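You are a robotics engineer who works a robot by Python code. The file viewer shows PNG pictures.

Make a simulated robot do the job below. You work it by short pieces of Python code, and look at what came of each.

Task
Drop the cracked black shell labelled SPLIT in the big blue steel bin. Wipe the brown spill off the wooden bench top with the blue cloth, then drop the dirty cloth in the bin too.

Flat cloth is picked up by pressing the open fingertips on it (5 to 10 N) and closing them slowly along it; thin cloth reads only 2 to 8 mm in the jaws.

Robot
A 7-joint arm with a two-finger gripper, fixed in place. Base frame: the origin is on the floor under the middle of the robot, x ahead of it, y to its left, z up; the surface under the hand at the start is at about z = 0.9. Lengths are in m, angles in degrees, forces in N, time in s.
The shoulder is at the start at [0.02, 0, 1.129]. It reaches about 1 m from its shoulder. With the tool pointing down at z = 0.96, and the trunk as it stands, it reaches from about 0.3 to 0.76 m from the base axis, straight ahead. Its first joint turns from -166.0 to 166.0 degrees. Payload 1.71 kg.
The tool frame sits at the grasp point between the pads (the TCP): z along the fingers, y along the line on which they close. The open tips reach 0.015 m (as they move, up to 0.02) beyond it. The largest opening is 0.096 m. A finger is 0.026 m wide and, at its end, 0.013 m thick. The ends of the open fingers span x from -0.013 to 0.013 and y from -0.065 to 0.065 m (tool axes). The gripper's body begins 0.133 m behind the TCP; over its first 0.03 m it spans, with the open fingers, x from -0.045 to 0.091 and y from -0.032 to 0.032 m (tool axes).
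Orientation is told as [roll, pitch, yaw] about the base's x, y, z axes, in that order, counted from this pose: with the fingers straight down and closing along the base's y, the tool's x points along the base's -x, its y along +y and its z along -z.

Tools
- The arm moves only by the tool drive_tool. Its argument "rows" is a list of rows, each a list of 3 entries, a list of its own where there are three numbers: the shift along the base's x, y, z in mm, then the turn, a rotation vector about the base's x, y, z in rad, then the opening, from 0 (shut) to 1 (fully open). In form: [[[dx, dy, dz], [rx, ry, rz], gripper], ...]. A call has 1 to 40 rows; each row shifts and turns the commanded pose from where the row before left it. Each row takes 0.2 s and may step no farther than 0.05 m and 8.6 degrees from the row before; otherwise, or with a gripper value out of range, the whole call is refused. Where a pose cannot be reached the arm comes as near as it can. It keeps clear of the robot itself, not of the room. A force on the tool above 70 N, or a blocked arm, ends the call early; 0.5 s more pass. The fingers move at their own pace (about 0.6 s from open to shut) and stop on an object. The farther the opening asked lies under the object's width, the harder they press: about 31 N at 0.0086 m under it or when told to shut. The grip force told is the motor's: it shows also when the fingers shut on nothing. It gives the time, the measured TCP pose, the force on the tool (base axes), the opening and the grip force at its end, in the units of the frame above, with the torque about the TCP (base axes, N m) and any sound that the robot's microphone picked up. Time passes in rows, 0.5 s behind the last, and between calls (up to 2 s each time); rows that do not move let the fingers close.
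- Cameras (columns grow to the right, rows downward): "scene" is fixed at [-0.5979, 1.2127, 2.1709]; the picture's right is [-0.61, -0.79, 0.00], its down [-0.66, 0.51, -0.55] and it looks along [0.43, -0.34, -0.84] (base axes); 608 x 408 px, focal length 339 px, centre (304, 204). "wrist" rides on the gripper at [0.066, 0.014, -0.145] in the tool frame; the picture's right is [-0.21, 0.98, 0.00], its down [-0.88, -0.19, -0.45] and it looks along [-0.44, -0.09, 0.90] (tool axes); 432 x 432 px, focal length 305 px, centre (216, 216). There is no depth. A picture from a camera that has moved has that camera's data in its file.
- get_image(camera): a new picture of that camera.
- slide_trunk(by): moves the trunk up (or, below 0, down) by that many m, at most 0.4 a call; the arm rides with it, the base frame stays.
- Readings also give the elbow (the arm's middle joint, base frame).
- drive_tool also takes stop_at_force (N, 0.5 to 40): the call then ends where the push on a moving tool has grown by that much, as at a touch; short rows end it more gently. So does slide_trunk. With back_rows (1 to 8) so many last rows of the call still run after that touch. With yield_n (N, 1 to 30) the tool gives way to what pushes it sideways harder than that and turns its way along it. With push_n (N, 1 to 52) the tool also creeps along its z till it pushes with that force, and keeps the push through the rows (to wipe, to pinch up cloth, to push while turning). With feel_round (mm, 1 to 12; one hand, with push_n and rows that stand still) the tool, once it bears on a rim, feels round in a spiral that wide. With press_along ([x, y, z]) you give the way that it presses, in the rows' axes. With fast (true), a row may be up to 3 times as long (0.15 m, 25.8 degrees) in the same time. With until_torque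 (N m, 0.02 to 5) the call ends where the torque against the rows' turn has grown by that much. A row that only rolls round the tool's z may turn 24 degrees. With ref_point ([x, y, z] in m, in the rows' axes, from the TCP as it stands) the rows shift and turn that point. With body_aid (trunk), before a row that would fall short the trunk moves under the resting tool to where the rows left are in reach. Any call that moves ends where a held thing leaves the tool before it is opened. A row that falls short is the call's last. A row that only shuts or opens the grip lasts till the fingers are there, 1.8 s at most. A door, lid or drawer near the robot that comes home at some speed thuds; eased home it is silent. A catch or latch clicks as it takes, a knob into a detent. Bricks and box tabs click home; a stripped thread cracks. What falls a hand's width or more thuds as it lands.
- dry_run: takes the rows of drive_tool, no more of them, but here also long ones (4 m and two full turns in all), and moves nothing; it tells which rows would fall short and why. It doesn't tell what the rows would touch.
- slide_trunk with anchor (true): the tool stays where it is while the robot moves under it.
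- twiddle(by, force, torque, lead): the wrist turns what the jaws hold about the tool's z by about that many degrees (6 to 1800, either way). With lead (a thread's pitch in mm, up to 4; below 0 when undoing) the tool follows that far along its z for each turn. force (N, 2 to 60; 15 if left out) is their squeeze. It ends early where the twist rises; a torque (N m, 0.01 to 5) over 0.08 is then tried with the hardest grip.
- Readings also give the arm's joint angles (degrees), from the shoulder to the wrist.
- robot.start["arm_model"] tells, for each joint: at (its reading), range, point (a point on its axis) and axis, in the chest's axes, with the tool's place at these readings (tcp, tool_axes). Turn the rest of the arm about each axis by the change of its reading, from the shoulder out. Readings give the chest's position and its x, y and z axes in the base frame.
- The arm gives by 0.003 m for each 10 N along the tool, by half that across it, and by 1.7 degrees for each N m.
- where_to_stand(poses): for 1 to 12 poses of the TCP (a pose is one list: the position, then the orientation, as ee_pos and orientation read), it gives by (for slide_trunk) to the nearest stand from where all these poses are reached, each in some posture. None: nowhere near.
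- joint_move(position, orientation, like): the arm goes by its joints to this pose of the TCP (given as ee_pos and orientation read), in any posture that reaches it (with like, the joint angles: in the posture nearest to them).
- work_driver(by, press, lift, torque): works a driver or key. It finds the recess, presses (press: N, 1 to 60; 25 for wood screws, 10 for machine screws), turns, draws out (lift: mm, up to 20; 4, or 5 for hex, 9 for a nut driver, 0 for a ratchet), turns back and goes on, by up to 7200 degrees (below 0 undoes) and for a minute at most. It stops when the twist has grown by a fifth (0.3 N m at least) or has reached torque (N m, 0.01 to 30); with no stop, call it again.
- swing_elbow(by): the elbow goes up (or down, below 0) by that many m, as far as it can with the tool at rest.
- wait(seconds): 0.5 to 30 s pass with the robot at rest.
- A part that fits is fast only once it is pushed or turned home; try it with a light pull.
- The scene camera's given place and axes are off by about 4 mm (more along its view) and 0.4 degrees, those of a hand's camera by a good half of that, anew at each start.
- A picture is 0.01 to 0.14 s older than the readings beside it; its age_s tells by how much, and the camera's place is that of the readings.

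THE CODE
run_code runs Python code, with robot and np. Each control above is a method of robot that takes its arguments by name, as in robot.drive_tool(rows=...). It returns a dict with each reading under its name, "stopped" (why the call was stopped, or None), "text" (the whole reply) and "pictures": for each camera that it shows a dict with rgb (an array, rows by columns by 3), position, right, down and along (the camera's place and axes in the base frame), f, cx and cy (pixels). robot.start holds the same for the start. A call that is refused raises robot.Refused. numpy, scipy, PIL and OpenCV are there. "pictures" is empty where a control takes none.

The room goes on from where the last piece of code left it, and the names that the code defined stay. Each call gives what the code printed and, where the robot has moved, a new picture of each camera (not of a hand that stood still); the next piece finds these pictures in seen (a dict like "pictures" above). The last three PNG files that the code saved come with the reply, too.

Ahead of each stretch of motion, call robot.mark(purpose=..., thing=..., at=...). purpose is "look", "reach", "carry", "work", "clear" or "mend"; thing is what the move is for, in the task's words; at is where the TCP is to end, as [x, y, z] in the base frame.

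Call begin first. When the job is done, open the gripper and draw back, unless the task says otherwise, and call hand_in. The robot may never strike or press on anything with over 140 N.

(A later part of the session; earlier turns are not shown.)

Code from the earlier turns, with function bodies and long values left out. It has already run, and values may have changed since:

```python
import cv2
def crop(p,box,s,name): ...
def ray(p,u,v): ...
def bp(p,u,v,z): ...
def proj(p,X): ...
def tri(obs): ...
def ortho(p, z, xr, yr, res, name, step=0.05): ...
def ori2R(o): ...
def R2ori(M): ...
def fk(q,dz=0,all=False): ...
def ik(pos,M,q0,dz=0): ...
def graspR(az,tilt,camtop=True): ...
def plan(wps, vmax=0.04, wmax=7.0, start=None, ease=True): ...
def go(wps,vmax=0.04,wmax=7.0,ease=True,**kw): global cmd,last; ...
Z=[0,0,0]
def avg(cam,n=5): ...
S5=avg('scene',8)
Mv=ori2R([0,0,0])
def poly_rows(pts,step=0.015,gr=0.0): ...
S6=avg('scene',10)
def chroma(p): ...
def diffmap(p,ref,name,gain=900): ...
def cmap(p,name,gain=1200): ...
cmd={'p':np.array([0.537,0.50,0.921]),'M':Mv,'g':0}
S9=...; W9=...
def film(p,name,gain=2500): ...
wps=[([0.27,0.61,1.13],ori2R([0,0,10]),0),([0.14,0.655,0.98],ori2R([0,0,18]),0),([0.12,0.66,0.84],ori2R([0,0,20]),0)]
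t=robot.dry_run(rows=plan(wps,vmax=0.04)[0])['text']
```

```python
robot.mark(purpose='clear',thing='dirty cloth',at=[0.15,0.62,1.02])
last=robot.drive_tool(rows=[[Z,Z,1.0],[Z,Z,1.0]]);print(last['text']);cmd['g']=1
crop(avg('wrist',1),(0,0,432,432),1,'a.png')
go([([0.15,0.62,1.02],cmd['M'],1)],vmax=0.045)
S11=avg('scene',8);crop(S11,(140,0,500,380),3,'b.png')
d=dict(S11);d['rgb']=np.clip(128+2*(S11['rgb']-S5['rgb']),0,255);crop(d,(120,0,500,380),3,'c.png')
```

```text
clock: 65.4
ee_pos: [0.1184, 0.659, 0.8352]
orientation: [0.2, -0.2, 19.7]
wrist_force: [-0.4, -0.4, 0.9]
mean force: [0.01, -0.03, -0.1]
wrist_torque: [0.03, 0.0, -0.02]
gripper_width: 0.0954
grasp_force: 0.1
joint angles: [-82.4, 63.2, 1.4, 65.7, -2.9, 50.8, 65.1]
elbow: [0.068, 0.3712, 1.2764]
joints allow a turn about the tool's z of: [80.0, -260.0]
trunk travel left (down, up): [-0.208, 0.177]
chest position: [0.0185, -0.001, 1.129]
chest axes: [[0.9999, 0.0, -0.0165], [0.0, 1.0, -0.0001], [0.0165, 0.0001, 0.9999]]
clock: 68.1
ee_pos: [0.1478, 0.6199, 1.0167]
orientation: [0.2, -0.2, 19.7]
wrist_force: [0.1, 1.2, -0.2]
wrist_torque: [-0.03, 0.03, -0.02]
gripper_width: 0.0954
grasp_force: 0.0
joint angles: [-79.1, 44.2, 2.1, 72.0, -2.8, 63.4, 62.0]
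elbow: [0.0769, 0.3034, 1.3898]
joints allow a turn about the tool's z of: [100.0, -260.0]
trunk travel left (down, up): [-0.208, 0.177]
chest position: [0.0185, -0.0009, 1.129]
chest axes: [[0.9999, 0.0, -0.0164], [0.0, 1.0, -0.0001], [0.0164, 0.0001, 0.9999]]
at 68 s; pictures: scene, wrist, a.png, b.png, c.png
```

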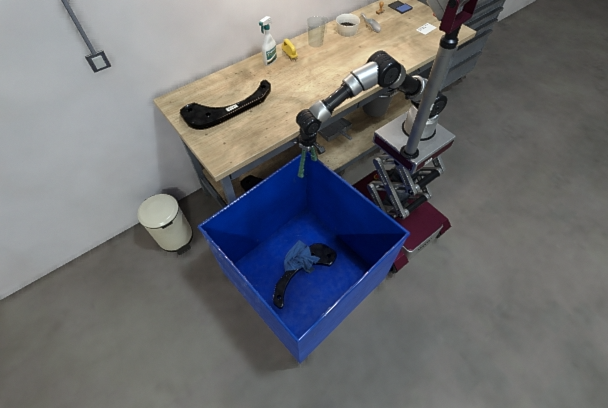

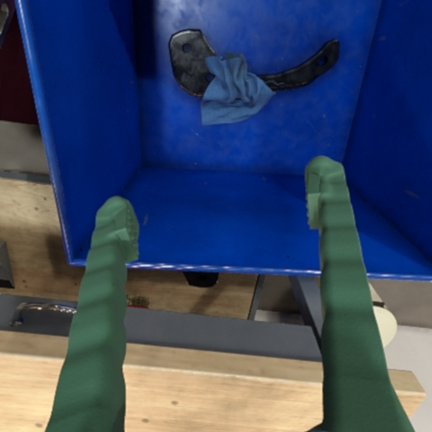

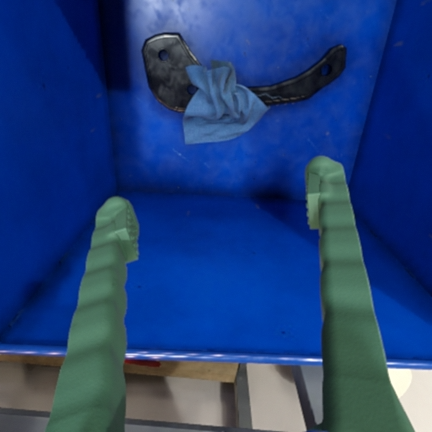

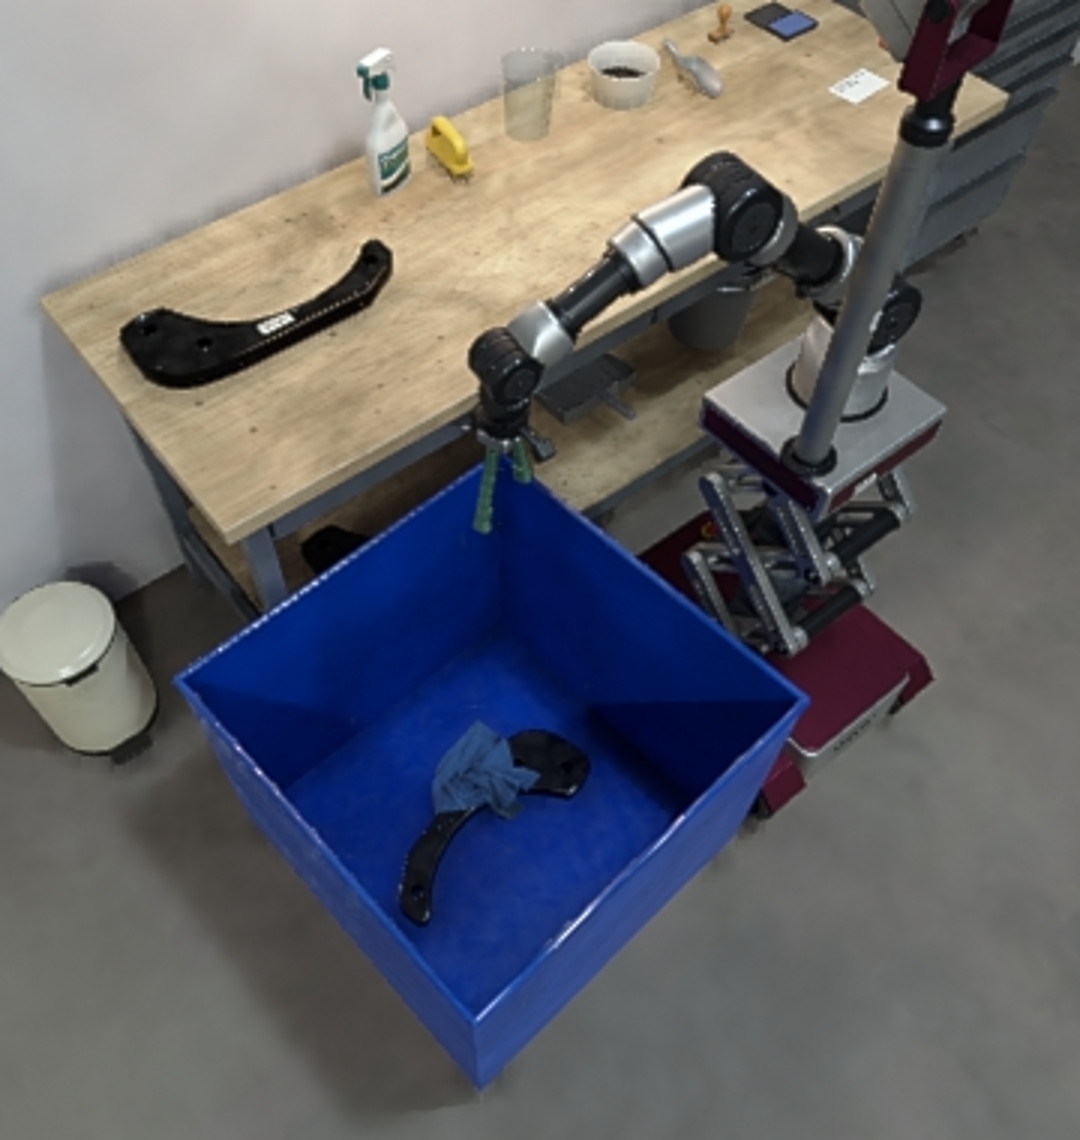

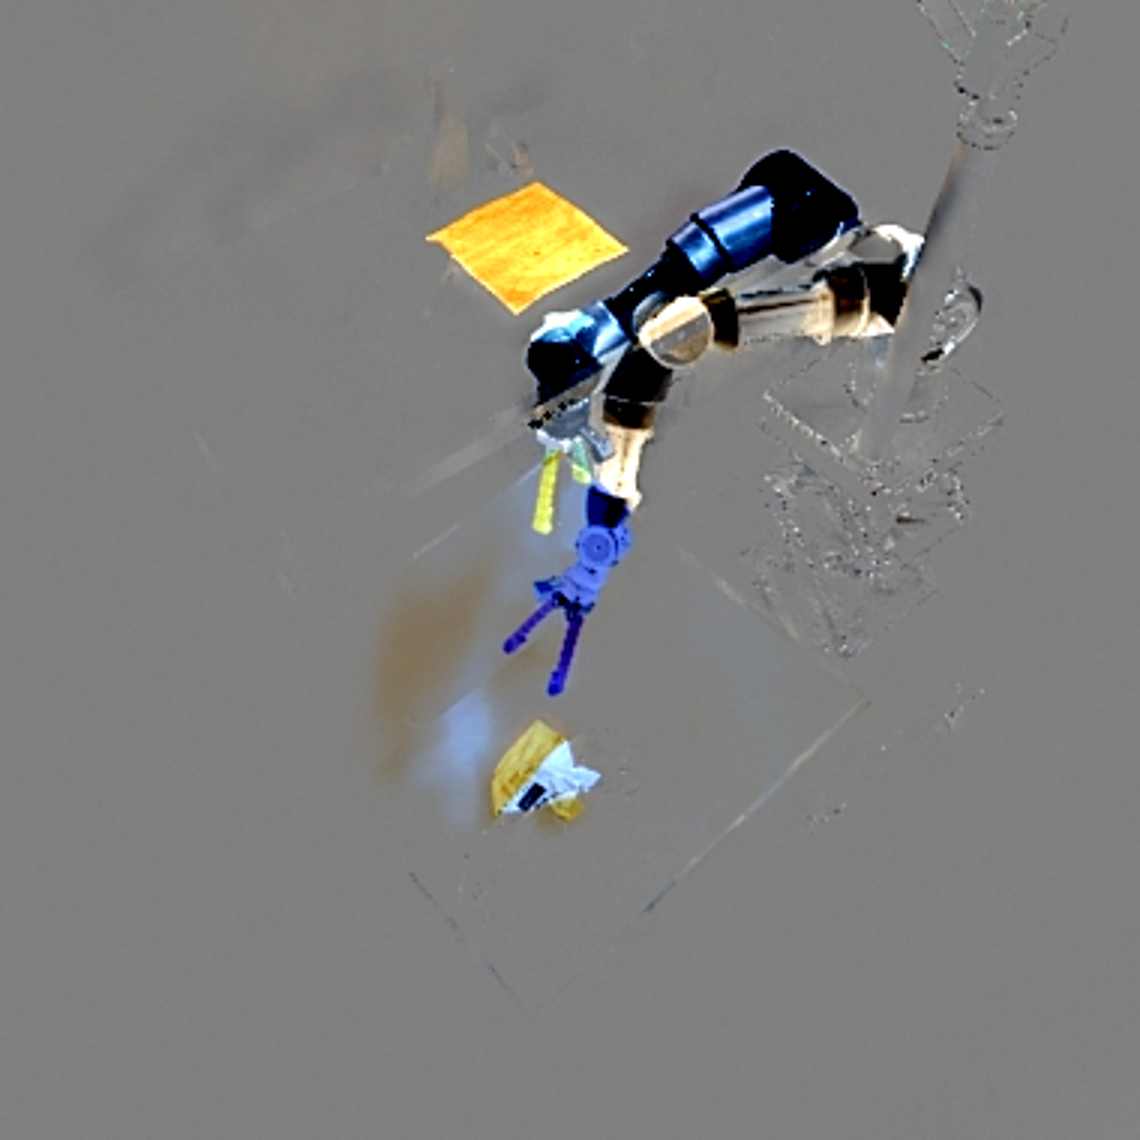

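Request:
hand_in()

```text
Handed in.
```

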